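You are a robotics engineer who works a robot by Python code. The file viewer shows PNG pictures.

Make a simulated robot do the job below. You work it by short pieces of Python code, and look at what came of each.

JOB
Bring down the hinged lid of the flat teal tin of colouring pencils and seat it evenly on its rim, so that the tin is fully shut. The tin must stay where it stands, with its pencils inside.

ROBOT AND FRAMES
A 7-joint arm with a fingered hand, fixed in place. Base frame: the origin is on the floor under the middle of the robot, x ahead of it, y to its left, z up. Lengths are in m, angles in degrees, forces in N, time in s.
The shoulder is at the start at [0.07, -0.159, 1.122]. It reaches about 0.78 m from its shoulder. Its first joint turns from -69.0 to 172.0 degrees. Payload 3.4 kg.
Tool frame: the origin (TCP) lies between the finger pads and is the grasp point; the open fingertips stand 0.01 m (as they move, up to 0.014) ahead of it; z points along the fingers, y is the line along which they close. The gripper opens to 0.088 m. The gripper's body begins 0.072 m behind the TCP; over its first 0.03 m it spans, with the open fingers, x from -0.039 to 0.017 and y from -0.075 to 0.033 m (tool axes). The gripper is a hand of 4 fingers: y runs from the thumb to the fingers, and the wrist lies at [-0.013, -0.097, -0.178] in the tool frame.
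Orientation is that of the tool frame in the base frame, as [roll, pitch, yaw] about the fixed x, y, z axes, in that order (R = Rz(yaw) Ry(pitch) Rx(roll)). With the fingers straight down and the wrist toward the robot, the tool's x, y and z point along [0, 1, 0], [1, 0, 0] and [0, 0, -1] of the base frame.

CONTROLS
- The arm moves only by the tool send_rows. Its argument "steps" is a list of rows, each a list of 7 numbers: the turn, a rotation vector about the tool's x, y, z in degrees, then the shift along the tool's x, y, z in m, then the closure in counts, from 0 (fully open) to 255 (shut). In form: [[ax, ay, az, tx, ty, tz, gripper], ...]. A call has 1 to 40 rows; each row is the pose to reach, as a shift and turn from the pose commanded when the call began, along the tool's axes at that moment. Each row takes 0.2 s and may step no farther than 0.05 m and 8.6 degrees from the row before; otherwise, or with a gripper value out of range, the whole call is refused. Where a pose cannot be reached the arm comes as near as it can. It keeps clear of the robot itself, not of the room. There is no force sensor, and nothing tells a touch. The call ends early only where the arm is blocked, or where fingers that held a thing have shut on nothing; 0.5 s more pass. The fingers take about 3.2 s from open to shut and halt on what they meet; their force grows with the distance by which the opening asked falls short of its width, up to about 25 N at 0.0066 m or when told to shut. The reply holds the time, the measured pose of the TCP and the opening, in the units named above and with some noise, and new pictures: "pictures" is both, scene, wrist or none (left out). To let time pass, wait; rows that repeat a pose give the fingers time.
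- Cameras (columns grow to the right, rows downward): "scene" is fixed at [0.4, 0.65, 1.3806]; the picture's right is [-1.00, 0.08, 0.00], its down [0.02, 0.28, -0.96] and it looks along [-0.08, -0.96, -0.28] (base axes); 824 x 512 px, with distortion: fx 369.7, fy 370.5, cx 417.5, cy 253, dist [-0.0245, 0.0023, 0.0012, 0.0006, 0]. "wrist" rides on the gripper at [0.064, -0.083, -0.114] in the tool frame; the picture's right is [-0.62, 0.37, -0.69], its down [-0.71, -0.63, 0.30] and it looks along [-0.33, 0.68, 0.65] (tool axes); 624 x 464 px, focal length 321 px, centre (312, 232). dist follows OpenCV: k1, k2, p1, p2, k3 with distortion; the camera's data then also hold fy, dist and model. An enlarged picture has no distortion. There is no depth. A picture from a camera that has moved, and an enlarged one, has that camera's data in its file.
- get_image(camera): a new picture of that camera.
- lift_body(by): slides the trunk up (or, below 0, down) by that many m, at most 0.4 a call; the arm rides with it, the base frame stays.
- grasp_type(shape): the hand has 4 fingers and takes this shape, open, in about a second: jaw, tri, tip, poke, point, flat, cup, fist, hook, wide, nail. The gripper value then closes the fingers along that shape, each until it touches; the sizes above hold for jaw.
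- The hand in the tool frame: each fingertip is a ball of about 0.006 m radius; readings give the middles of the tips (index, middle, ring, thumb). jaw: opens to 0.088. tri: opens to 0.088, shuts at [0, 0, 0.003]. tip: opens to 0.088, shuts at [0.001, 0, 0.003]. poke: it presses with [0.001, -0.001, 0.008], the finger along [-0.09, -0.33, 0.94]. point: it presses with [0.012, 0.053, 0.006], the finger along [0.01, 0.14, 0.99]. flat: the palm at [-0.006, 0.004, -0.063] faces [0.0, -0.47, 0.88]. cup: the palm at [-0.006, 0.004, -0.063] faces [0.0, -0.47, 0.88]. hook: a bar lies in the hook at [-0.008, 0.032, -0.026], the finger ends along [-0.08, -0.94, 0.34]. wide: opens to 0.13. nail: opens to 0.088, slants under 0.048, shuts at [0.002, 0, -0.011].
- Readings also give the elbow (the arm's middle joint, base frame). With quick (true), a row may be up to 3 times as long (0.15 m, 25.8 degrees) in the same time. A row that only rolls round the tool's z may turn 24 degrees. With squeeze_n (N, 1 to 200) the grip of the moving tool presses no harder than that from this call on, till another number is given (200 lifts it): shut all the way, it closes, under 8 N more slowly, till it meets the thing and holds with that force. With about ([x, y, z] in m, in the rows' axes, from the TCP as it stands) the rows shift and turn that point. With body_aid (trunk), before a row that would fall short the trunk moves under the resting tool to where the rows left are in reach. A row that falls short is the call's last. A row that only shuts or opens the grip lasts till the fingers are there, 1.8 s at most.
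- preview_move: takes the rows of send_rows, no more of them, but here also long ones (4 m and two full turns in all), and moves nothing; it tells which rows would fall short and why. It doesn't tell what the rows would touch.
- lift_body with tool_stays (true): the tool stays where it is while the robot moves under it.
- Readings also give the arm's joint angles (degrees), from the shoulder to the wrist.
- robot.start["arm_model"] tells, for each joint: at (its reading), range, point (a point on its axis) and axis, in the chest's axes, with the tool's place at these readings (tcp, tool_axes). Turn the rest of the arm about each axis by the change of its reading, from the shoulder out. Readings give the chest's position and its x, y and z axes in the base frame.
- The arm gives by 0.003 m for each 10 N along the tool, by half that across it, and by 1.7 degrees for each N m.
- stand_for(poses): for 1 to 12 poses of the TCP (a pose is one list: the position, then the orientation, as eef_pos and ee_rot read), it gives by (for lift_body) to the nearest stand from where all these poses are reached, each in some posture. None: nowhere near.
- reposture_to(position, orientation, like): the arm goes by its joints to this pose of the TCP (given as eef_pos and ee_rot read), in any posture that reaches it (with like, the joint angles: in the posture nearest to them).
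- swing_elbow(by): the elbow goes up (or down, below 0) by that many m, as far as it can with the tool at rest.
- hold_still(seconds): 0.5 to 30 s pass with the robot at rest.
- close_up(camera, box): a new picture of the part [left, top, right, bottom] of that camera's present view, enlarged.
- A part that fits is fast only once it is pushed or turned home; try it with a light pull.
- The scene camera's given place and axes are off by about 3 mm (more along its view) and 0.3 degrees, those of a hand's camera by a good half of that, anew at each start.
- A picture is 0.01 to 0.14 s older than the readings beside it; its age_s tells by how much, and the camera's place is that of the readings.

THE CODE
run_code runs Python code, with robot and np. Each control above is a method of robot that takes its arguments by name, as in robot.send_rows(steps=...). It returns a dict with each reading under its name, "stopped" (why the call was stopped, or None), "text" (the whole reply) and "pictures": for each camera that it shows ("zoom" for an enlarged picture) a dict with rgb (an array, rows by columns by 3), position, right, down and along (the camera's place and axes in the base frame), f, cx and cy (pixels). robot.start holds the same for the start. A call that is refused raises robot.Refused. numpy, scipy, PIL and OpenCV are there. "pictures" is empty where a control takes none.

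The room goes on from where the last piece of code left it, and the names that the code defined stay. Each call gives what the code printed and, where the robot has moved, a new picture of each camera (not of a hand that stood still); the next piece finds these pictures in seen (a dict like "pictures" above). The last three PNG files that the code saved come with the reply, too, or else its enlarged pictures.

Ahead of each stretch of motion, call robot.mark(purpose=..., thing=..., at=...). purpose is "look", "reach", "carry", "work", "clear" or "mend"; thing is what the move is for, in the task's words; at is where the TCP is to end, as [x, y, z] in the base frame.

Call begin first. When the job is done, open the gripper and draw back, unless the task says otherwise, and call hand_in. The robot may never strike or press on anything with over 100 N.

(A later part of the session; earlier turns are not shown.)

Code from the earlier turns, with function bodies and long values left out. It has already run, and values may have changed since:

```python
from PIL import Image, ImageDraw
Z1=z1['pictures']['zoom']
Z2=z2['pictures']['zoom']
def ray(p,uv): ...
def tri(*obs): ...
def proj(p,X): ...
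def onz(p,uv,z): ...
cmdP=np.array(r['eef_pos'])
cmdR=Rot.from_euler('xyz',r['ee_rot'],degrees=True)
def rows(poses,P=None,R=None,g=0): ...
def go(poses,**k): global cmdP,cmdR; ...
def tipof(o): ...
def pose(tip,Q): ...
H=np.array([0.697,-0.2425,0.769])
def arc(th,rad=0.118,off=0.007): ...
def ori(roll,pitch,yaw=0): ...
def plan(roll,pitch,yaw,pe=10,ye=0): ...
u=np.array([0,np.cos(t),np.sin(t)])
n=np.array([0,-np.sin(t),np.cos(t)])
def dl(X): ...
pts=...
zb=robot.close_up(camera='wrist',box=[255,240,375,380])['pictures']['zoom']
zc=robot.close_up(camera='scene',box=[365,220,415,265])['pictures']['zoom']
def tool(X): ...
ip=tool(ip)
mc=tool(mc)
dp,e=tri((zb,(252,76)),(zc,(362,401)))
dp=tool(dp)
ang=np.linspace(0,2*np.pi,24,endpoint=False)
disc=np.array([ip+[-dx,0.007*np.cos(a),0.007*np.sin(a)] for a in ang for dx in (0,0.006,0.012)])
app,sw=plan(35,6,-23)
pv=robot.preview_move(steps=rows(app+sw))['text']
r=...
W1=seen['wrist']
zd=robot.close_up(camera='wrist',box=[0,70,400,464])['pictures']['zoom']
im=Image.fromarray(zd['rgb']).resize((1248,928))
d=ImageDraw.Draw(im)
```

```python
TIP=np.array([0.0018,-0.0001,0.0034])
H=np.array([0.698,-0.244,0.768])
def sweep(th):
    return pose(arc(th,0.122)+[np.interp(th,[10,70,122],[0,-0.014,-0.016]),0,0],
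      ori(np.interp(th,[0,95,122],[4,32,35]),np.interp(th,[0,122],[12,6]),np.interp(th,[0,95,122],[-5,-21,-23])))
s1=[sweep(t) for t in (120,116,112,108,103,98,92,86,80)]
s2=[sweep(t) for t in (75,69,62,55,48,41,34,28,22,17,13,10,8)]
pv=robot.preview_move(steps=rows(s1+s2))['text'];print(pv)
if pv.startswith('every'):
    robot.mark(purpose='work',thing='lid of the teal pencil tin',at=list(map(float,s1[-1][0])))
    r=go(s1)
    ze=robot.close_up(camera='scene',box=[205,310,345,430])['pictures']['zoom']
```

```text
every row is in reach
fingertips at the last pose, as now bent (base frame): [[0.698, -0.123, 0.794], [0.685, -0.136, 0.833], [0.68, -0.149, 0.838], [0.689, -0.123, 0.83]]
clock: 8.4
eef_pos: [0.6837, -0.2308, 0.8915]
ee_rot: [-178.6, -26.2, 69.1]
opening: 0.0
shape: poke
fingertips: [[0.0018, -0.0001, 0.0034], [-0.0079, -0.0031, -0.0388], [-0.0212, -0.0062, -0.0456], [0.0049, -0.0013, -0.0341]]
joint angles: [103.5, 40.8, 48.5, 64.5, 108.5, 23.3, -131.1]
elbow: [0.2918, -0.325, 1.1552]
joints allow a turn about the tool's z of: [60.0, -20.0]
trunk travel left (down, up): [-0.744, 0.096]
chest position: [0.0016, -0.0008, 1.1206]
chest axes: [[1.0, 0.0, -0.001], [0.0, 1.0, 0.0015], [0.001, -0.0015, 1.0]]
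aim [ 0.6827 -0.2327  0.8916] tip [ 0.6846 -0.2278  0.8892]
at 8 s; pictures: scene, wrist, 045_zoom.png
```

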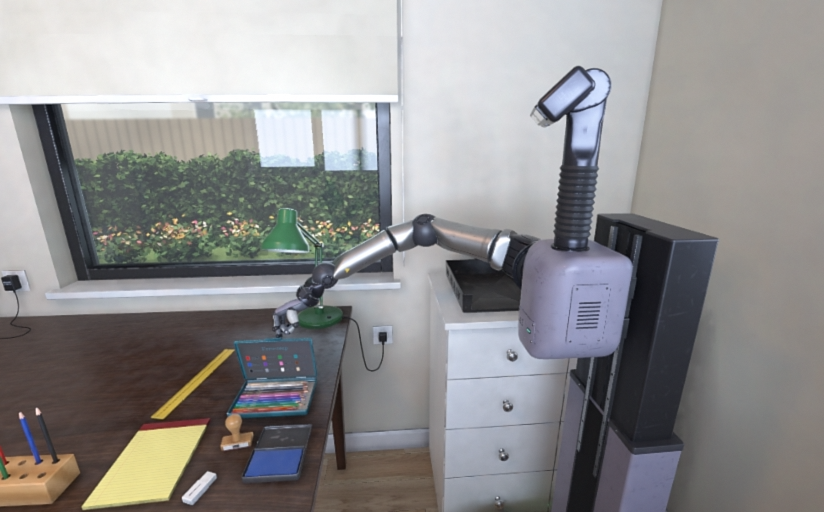

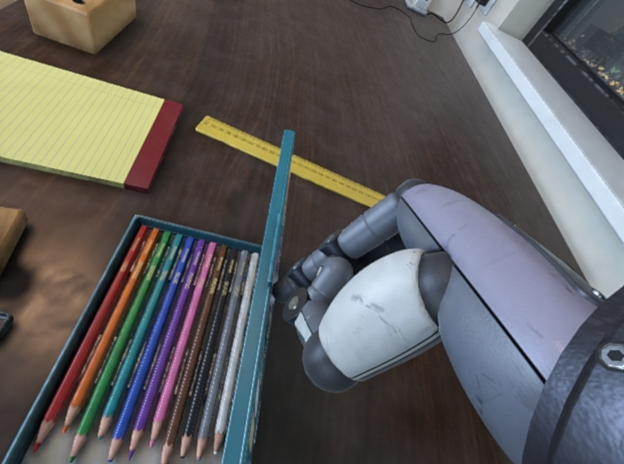

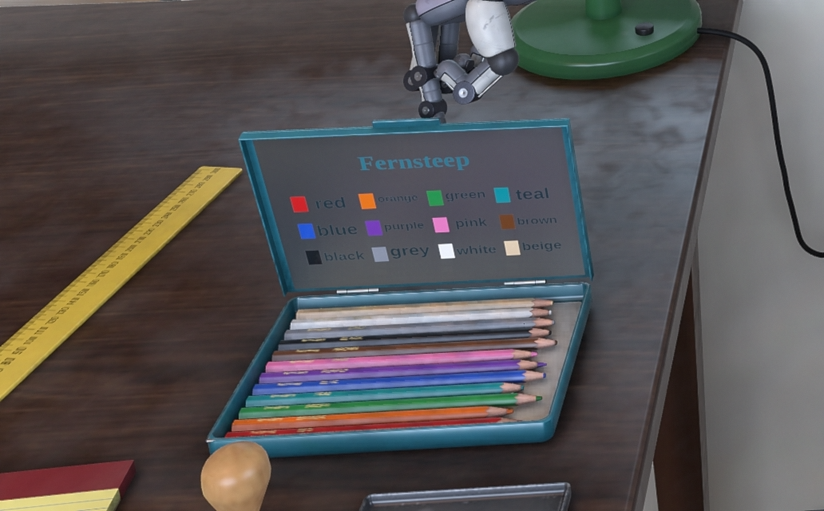

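```python
robot.mark(purpose='work',thing='lid of the teal pencil tin',at=list(map(float,s2[-1][0])))
r=go(s2)
zf=robot.close_up(camera='scene',box=[220,365,325,425])['pictures']['zoom']
```

```text
clock: 11.5
eef_pos: [0.6968, -0.1249, 0.7966]
ee_rot: [169.1, -6.4, 83.5]
opening: 0.0
shape: poke
fingertips: [[0.0018, -0.0001, 0.0034], [-0.0079, -0.0031, -0.0388], [-0.0212, -0.0062, -0.0456], [0.0049, -0.0013, -0.0341]]
joint angles: [96.8, 14.9, 31.4, 60.2, 51.9, 18.9, -73.1]
elbow: [0.3475, -0.2163, 1.1328]
joints allow a turn about the tool's z of: [60.0, -60.0]
trunk travel left (down, up): [-0.744, 0.096]
chest position: [0.0016, -0.0014, 1.1214]
chest axes: [[1.0, 0.0, -0.0011], [0.0, 1.0, 0.001], [0.0011, -0.001, 1.0]]
aim [ 0.6972 -0.1262  0.7951] tip [ 0.6976 -0.1228  0.7935]
at 11 s; pictures: scene, wrist, 048_zoom.png
```

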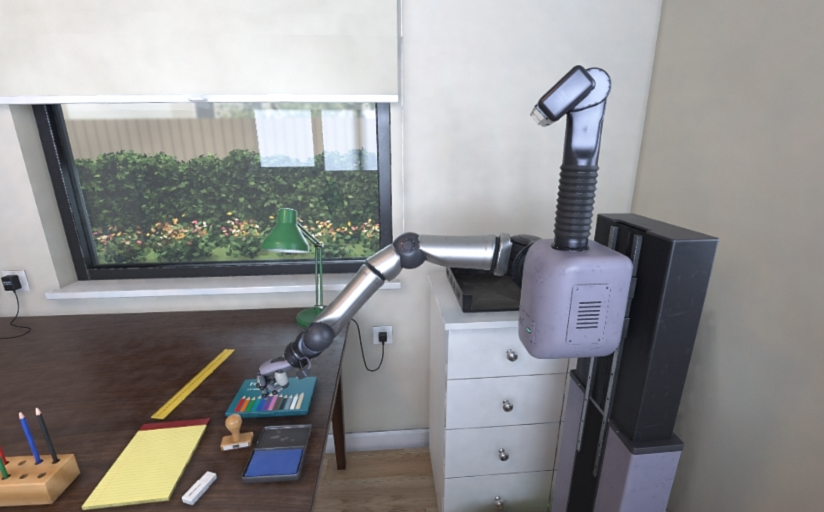

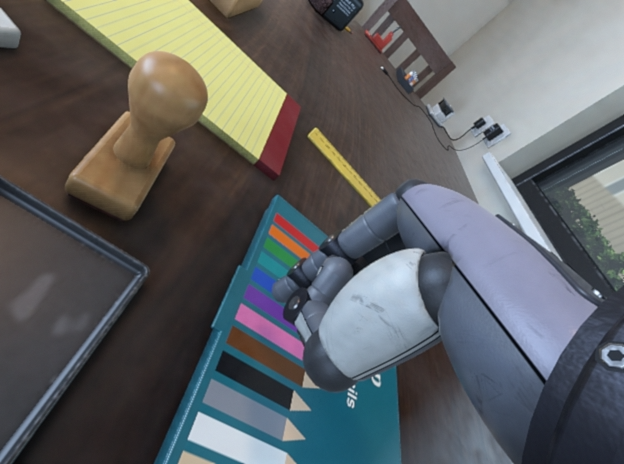

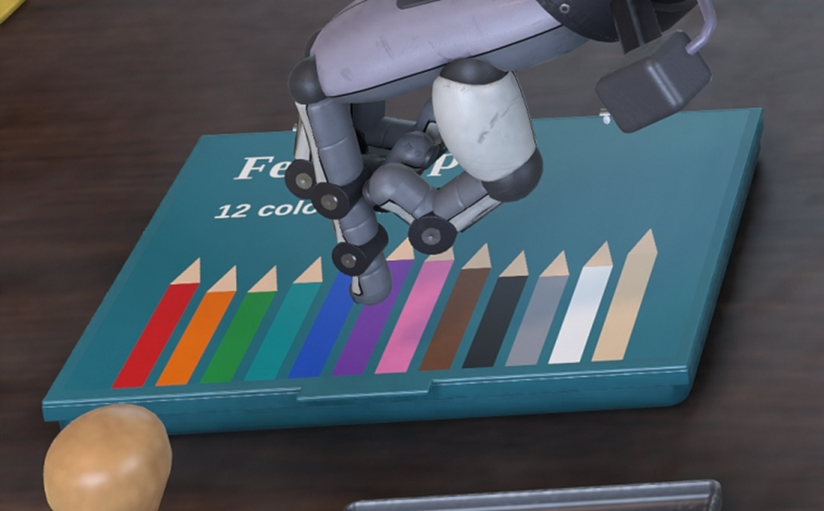

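```python
W2=seen['wrist']
print('corner',*tri((zf,(43,402)),(W2,(276,195))))
print('tab far',*tri((zf,(297,396)),(W2,(238,266))))
print('tab near',*tri((zf,(432,388)),(W2,(211,327))))
def onx(p,uv,x):
    o,d=ray(p,uv);return o+d*(x-o[0])/d[0]
def ony(p,uv,y):
    o,d=ray(p,uv);return o+d*(y-o[1])/d[1]
print('rear corners',ony(zf,(201,135),-0.243),ony(zf,(762,108),-0.244))
print('front corners',ony(zf,(43,402),-0.109),ony(zf,(689,366),-0.110))
zg=robot.close_up(camera='scene',box=[250,395,320,425])['pictures']['zoom']
zh=robot.close_up(camera='wrist',box=[150,180,330,400])['pictures']['zoom']
```

```text
corner [ 0.7943 -0.1105  0.7671] [np.float64(0.0015892451747430867), np.float64(0.0015892451747432637)]
tab far [ 0.7169 -0.1057  0.7682] [np.float64(0.0016238700413109786), np.float64(0.0016238700413108936)]
tab near [ 0.6765 -0.1048  0.7699] [np.float64(0.0009403420889568328), np.float64(0.0009403420889567759)]
rear corners [ 0.7948 -0.243   0.7694] [ 0.6023 -0.244   0.7684]
front corners [ 0.7939 -0.109   0.7701] [ 0.6012 -0.11    0.7691]
at 11 s; pictures: 050_zoom.png, 051_zoom.png
```

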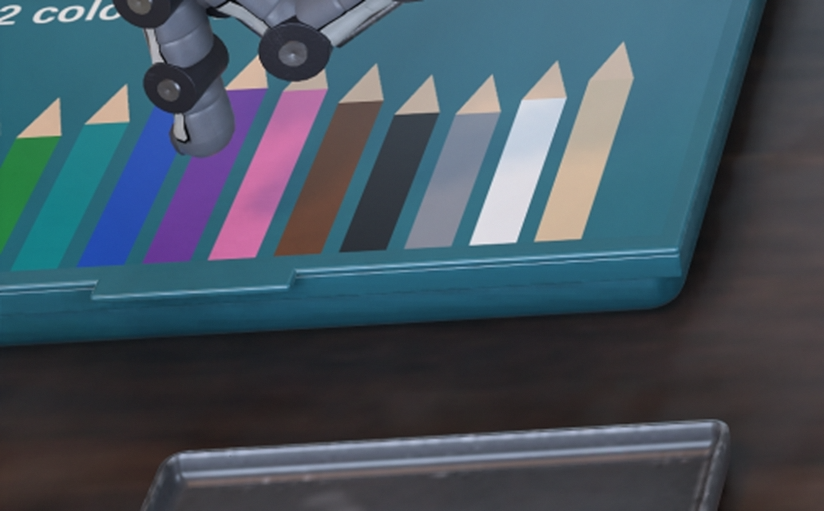

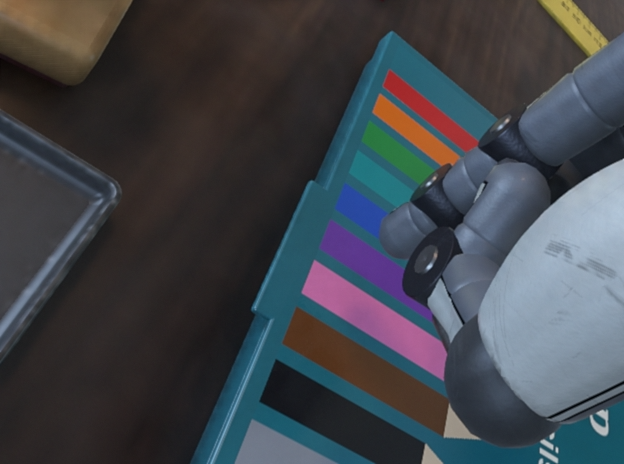

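```python
Qp=ori(4,12,-5)
pr=[pose([0.698,-0.124,z],Qp) for z in (0.785,0.779,0.7755,0.773,0.771,0.770)]
robot.mark(purpose='work',thing='lid of the teal pencil tin',at=list(map(float,pr[-1][0])))
r=go(pr)
zi=robot.close_up(camera='scene',box=[220,365,325,425])['pictures']['zoom']
zj=robot.close_up(camera='scene',box=[250,395,320,425])['pictures']['zoom']
```

```text
clock: 12.9
eef_pos: [0.6966, -0.1238, 0.7761]
ee_rot: [168.5, -4.0, 85.0]
opening: 0.0
shape: poke
fingertips: [[0.0018, -0.0001, 0.0034], [-0.0079, -0.0031, -0.0388], [-0.0212, -0.0062, -0.0456], [0.0049, -0.0013, -0.0341]]
joint angles: [93.2, 13.3, 31.4, 56.6, 48.5, 18.8, -72.3]
elbow: [0.3476, -0.2097, 1.1105]
joints allow a turn about the tool's z of: [50.0, -50.0]
trunk travel left (down, up): [-0.744, 0.096]
chest position: [0.0015, -0.0013, 1.1214]
chest axes: [[1.0, 0.0, -0.0011], [0.0, 1.0, 0.0009], [0.0011, -0.0009, 1.0]]
aim [ 0.6972 -0.126   0.7732] tip [ 0.6974 -0.1218  0.7729]
at 13 s; pictures: scene, wrist, 053_zoom.png, 054_zoom.png
```

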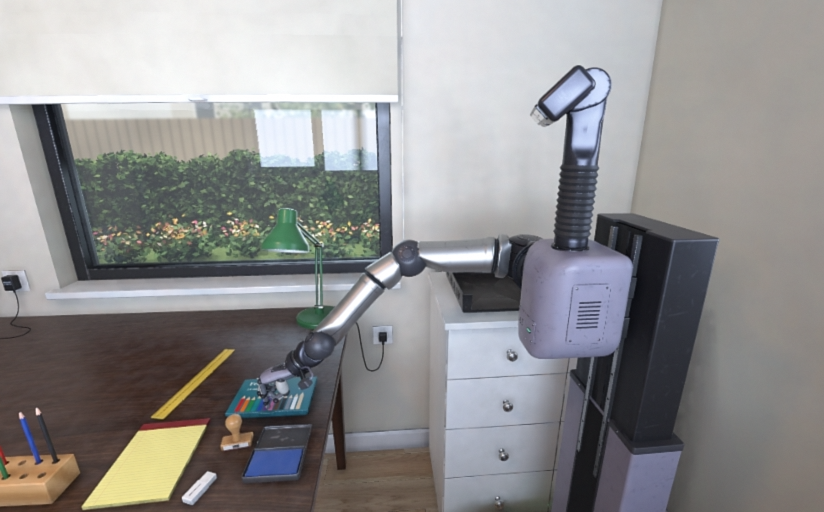

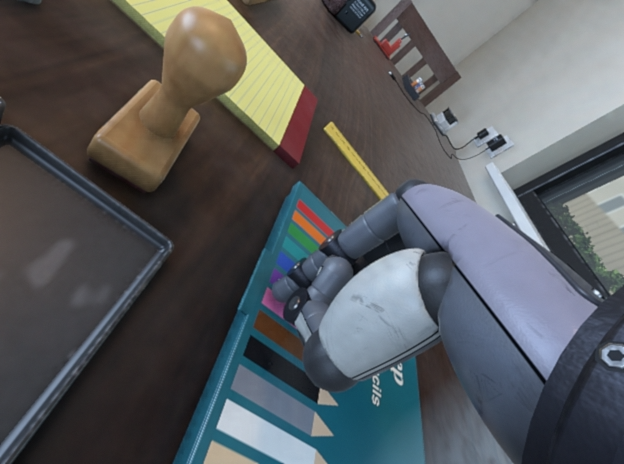

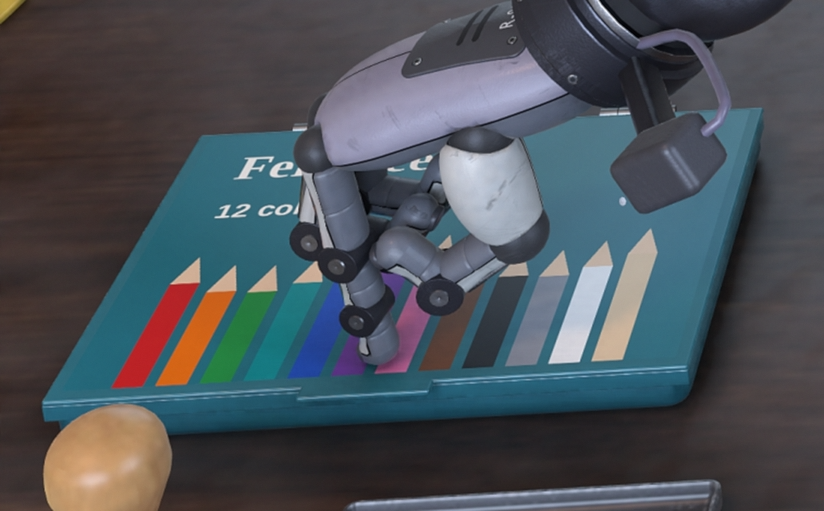

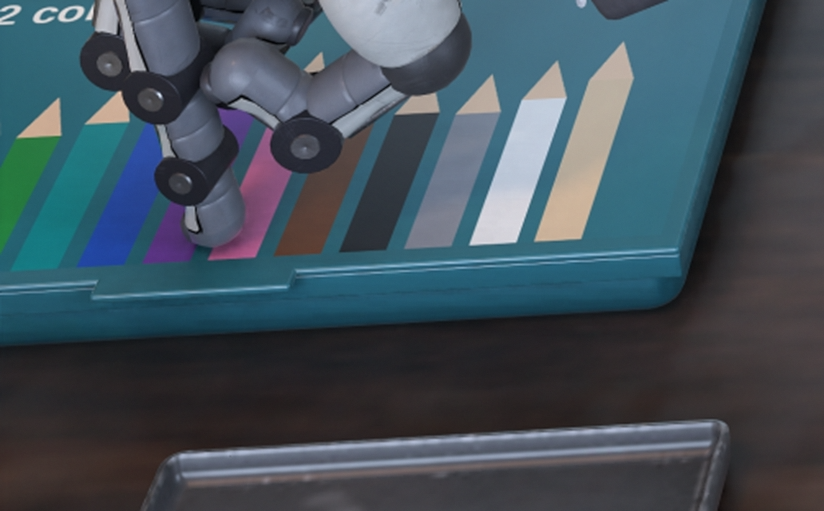

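```python
pr=[pose([0.698,-0.124,z],Qp) for z in (0.768,0.766)]
robot.mark(purpose='work',thing='lid of the teal pencil tin',at=list(map(float,pr[-1][0])))
r=go(pr)
zk=robot.close_up(camera='scene',box=[220,365,325,425])['pictures']['zoom']
zl=robot.close_up(camera='scene',box=[250,395,320,425])['pictures']['zoom']
import cv2
def shift(a,b,box):
    g=lambda z:cv2.cvtColor(z['rgb'],cv2.COLOR_RGB2GRAY)[box[1]:box[3],box[0]:box[2]].astype(np.float32)
    return cv2.phaseCorrelate(g(a),g(b))
print(shift(zg,zl,(400,150,720,300)),zl['f'])
```

```text
clock: 13.7
eef_pos: [0.6965, -0.1248, 0.7747]
ee_rot: [168.3, -4.3, 85.1]
opening: 0.0
shape: poke
fingertips: [[0.0022, 0.0008, 0.0035], [-0.0079, -0.0031, -0.0388], [-0.0212, -0.0062, -0.0456], [0.0049, -0.0013, -0.0341]]
joint angles: [93.0, 13.5, 31.8, 56.7, 47.4, 18.9, -71.6]
elbow: [0.3456, -0.2092, 1.1117]
joints allow a turn about the tool's z of: [50.0, -50.0]
trunk travel left (down, up): [-0.744, 0.096]
chest position: [0.0002, -0.002, 1.1213]
chest axes: [[1.0, 0.0001, -0.0004], [-0.0001, 1.0, 0.0007], [0.0004, -0.0007, 1.0]]
aim [ 0.6972 -0.126   0.7692] tip [ 0.6982 -0.1225  0.7716]
((0.025964864701251145, 0.08607923759878133), 0.9111761189301809) 4276.8
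at 14 s; pictures: scene, wrist, 057_zoom.png, 058_zoom.png
```

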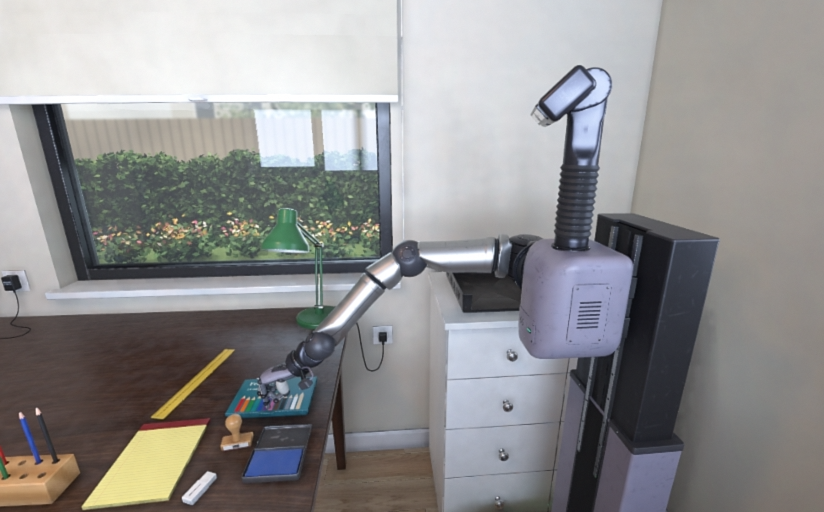

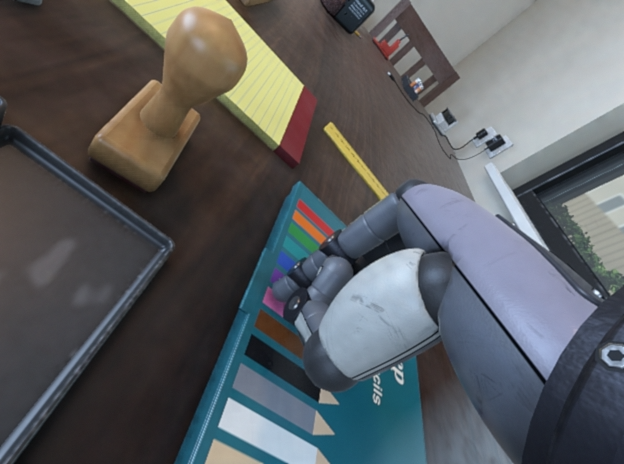

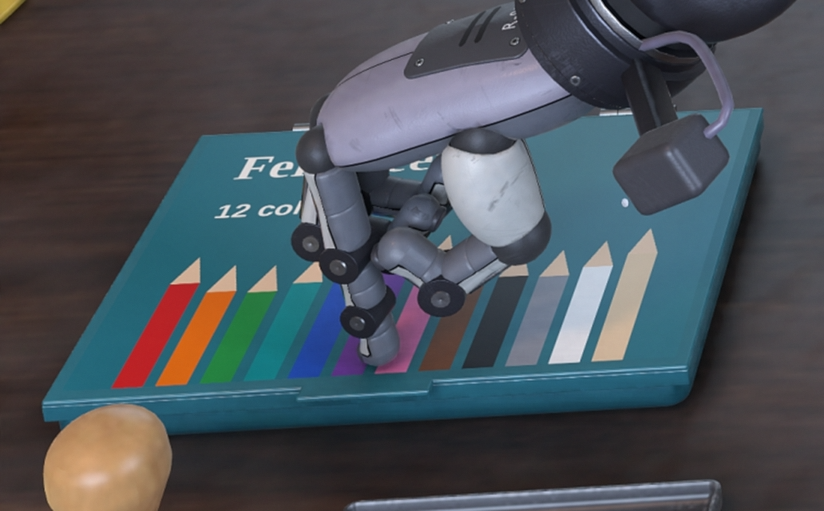

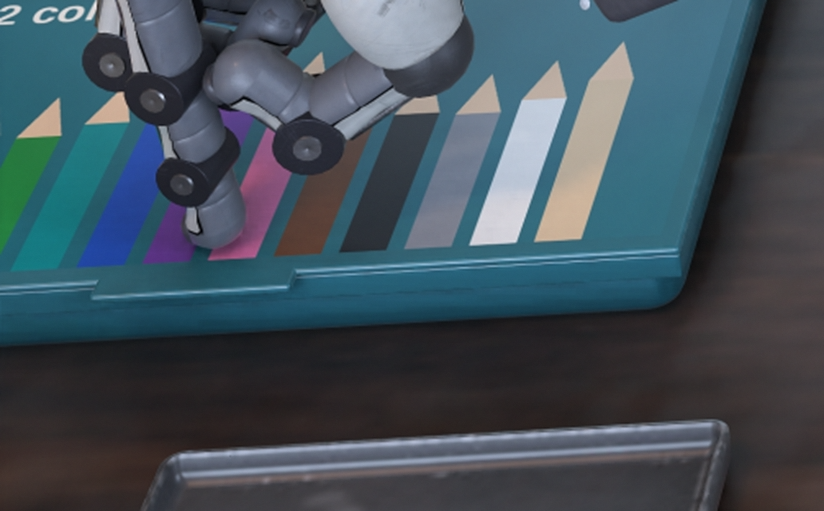

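```python
a0=np.array([0.698,-0.124,0.766]);a1=np.array([0.698,-0.124,0.85]);a2=np.array([0.66,-0.135,0.91]);a3=np.array([0.56,-0.16,0.96])
ret=[]
for i in range(1,11):
    s=i/10;s=s*s*(3-2*s)
    ret.append(pose((1-s)**3*a0+3*(1-s)**2*s*a1+3*(1-s)*s*s*a2+s**3*a3,ori(4*(1-s),12*(1-s),-5*(1-s))))
pv=robot.preview_move(steps=rows(ret))['text'];print(pv)
if pv.startswith('every'):
    robot.mark(purpose='clear',thing='teal pencil tin',at=list(map(float,ret[-1][0])))
    r=go(ret)
    r=robot.grasp_type(shape='jaw');print(r['opening'])
    zm=robot.close_up(camera='scene',box=[220,365,325,425])['pictures']['zoom']
    w=robot.get_image(camera='wrist')['pictures']['wrist']
    q=np.array([proj(w,[x,y,0.765]) for x in (0.59,0.80) for y in (-0.255,-0.10)])
    lo=np.maximum(q.min(0)-10,0);hi=np.minimum(q.max(0)+10,[624,464])
    zn=robot.close_up(camera='wrist',box=[int(lo[0]),int(lo[1]),int(hi[0]),int(hi[1])])
    print(shift(zk,zm,(480,290,720,420)))
```

```text
every row is in reach
fingertips at the last pose, as now bent (base frame): [[0.561, -0.158, 0.962], [0.557, -0.168, 1.004], [0.554, -0.181, 1.011], [0.558, -0.155, 0.999]]
clock: 16.2
eef_pos: [0.5586, -0.159, 0.9644]
ee_rot: [179.9, -0.1, 90.0]
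opening: 0.0
shape: poke
fingertips: [[0.0022, 0.0008, 0.0035], [-0.0079, -0.0031, -0.0388], [-0.0212, -0.0062, -0.0456], [0.0049, -0.0013, -0.0341]]
joint angles: [143.1, 28.1, 19.9, 105.8, 89.9, 26.6, -111.6]
elbow: [0.2434, -0.2821, 1.3049]
joints allow a turn about the tool's z of: [150.0, -30.0]
trunk travel left (down, up): [-0.744, 0.096]
chest position: [0.0018, -0.0003, 1.1208]
chest axes: [[1.0, 0.0, -0.0007], [0.0, 1.0, 0.0011], [0.0007, -0.0011, 1.0]]
aim [ 0.5601 -0.1618  0.9634] tip [ 0.5594 -0.1568  0.9609]
0.0809
((-0.010889131730237978, 0.45799185802121656), 0.9029145108917613)
at 17 s; pictures: scene, wrist, 063_zoom.png, 065_zoom.png
```

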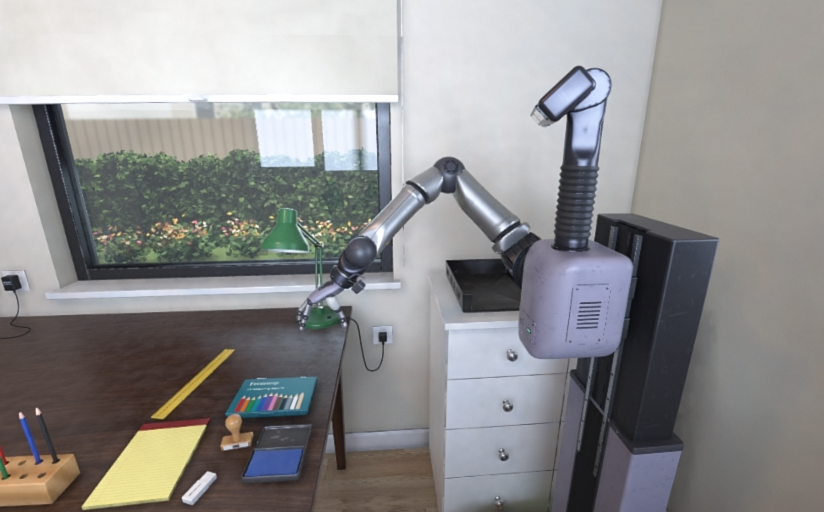

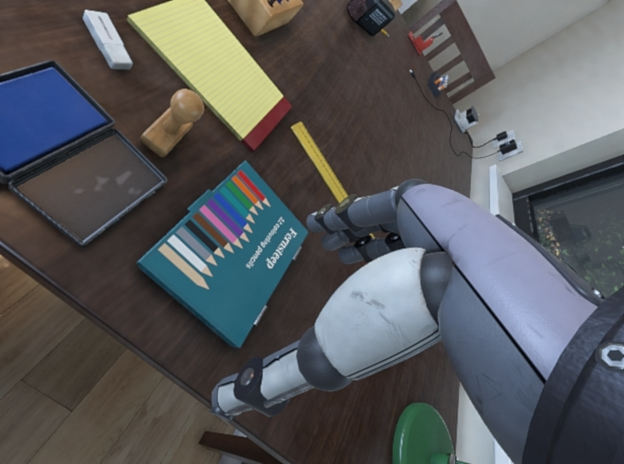

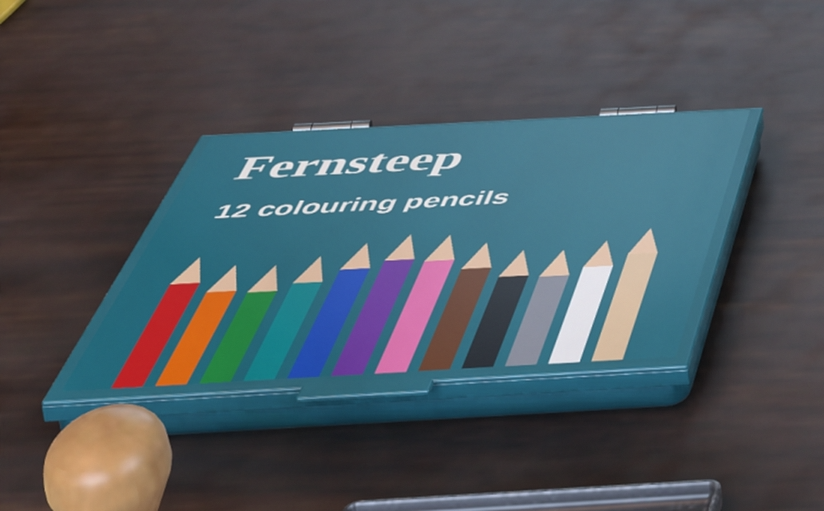

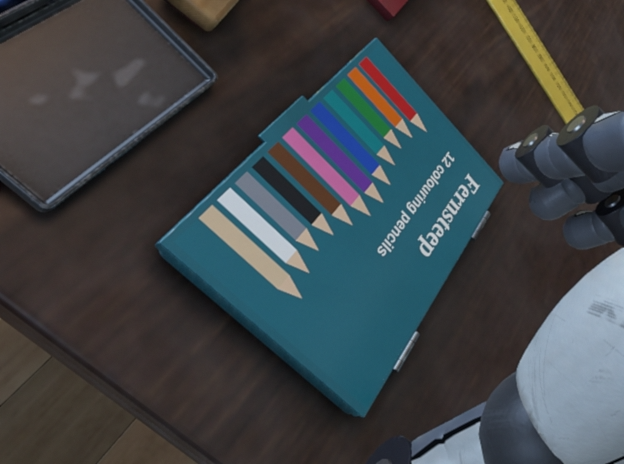

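Request:
hand_in()

```text
Handed in.
```

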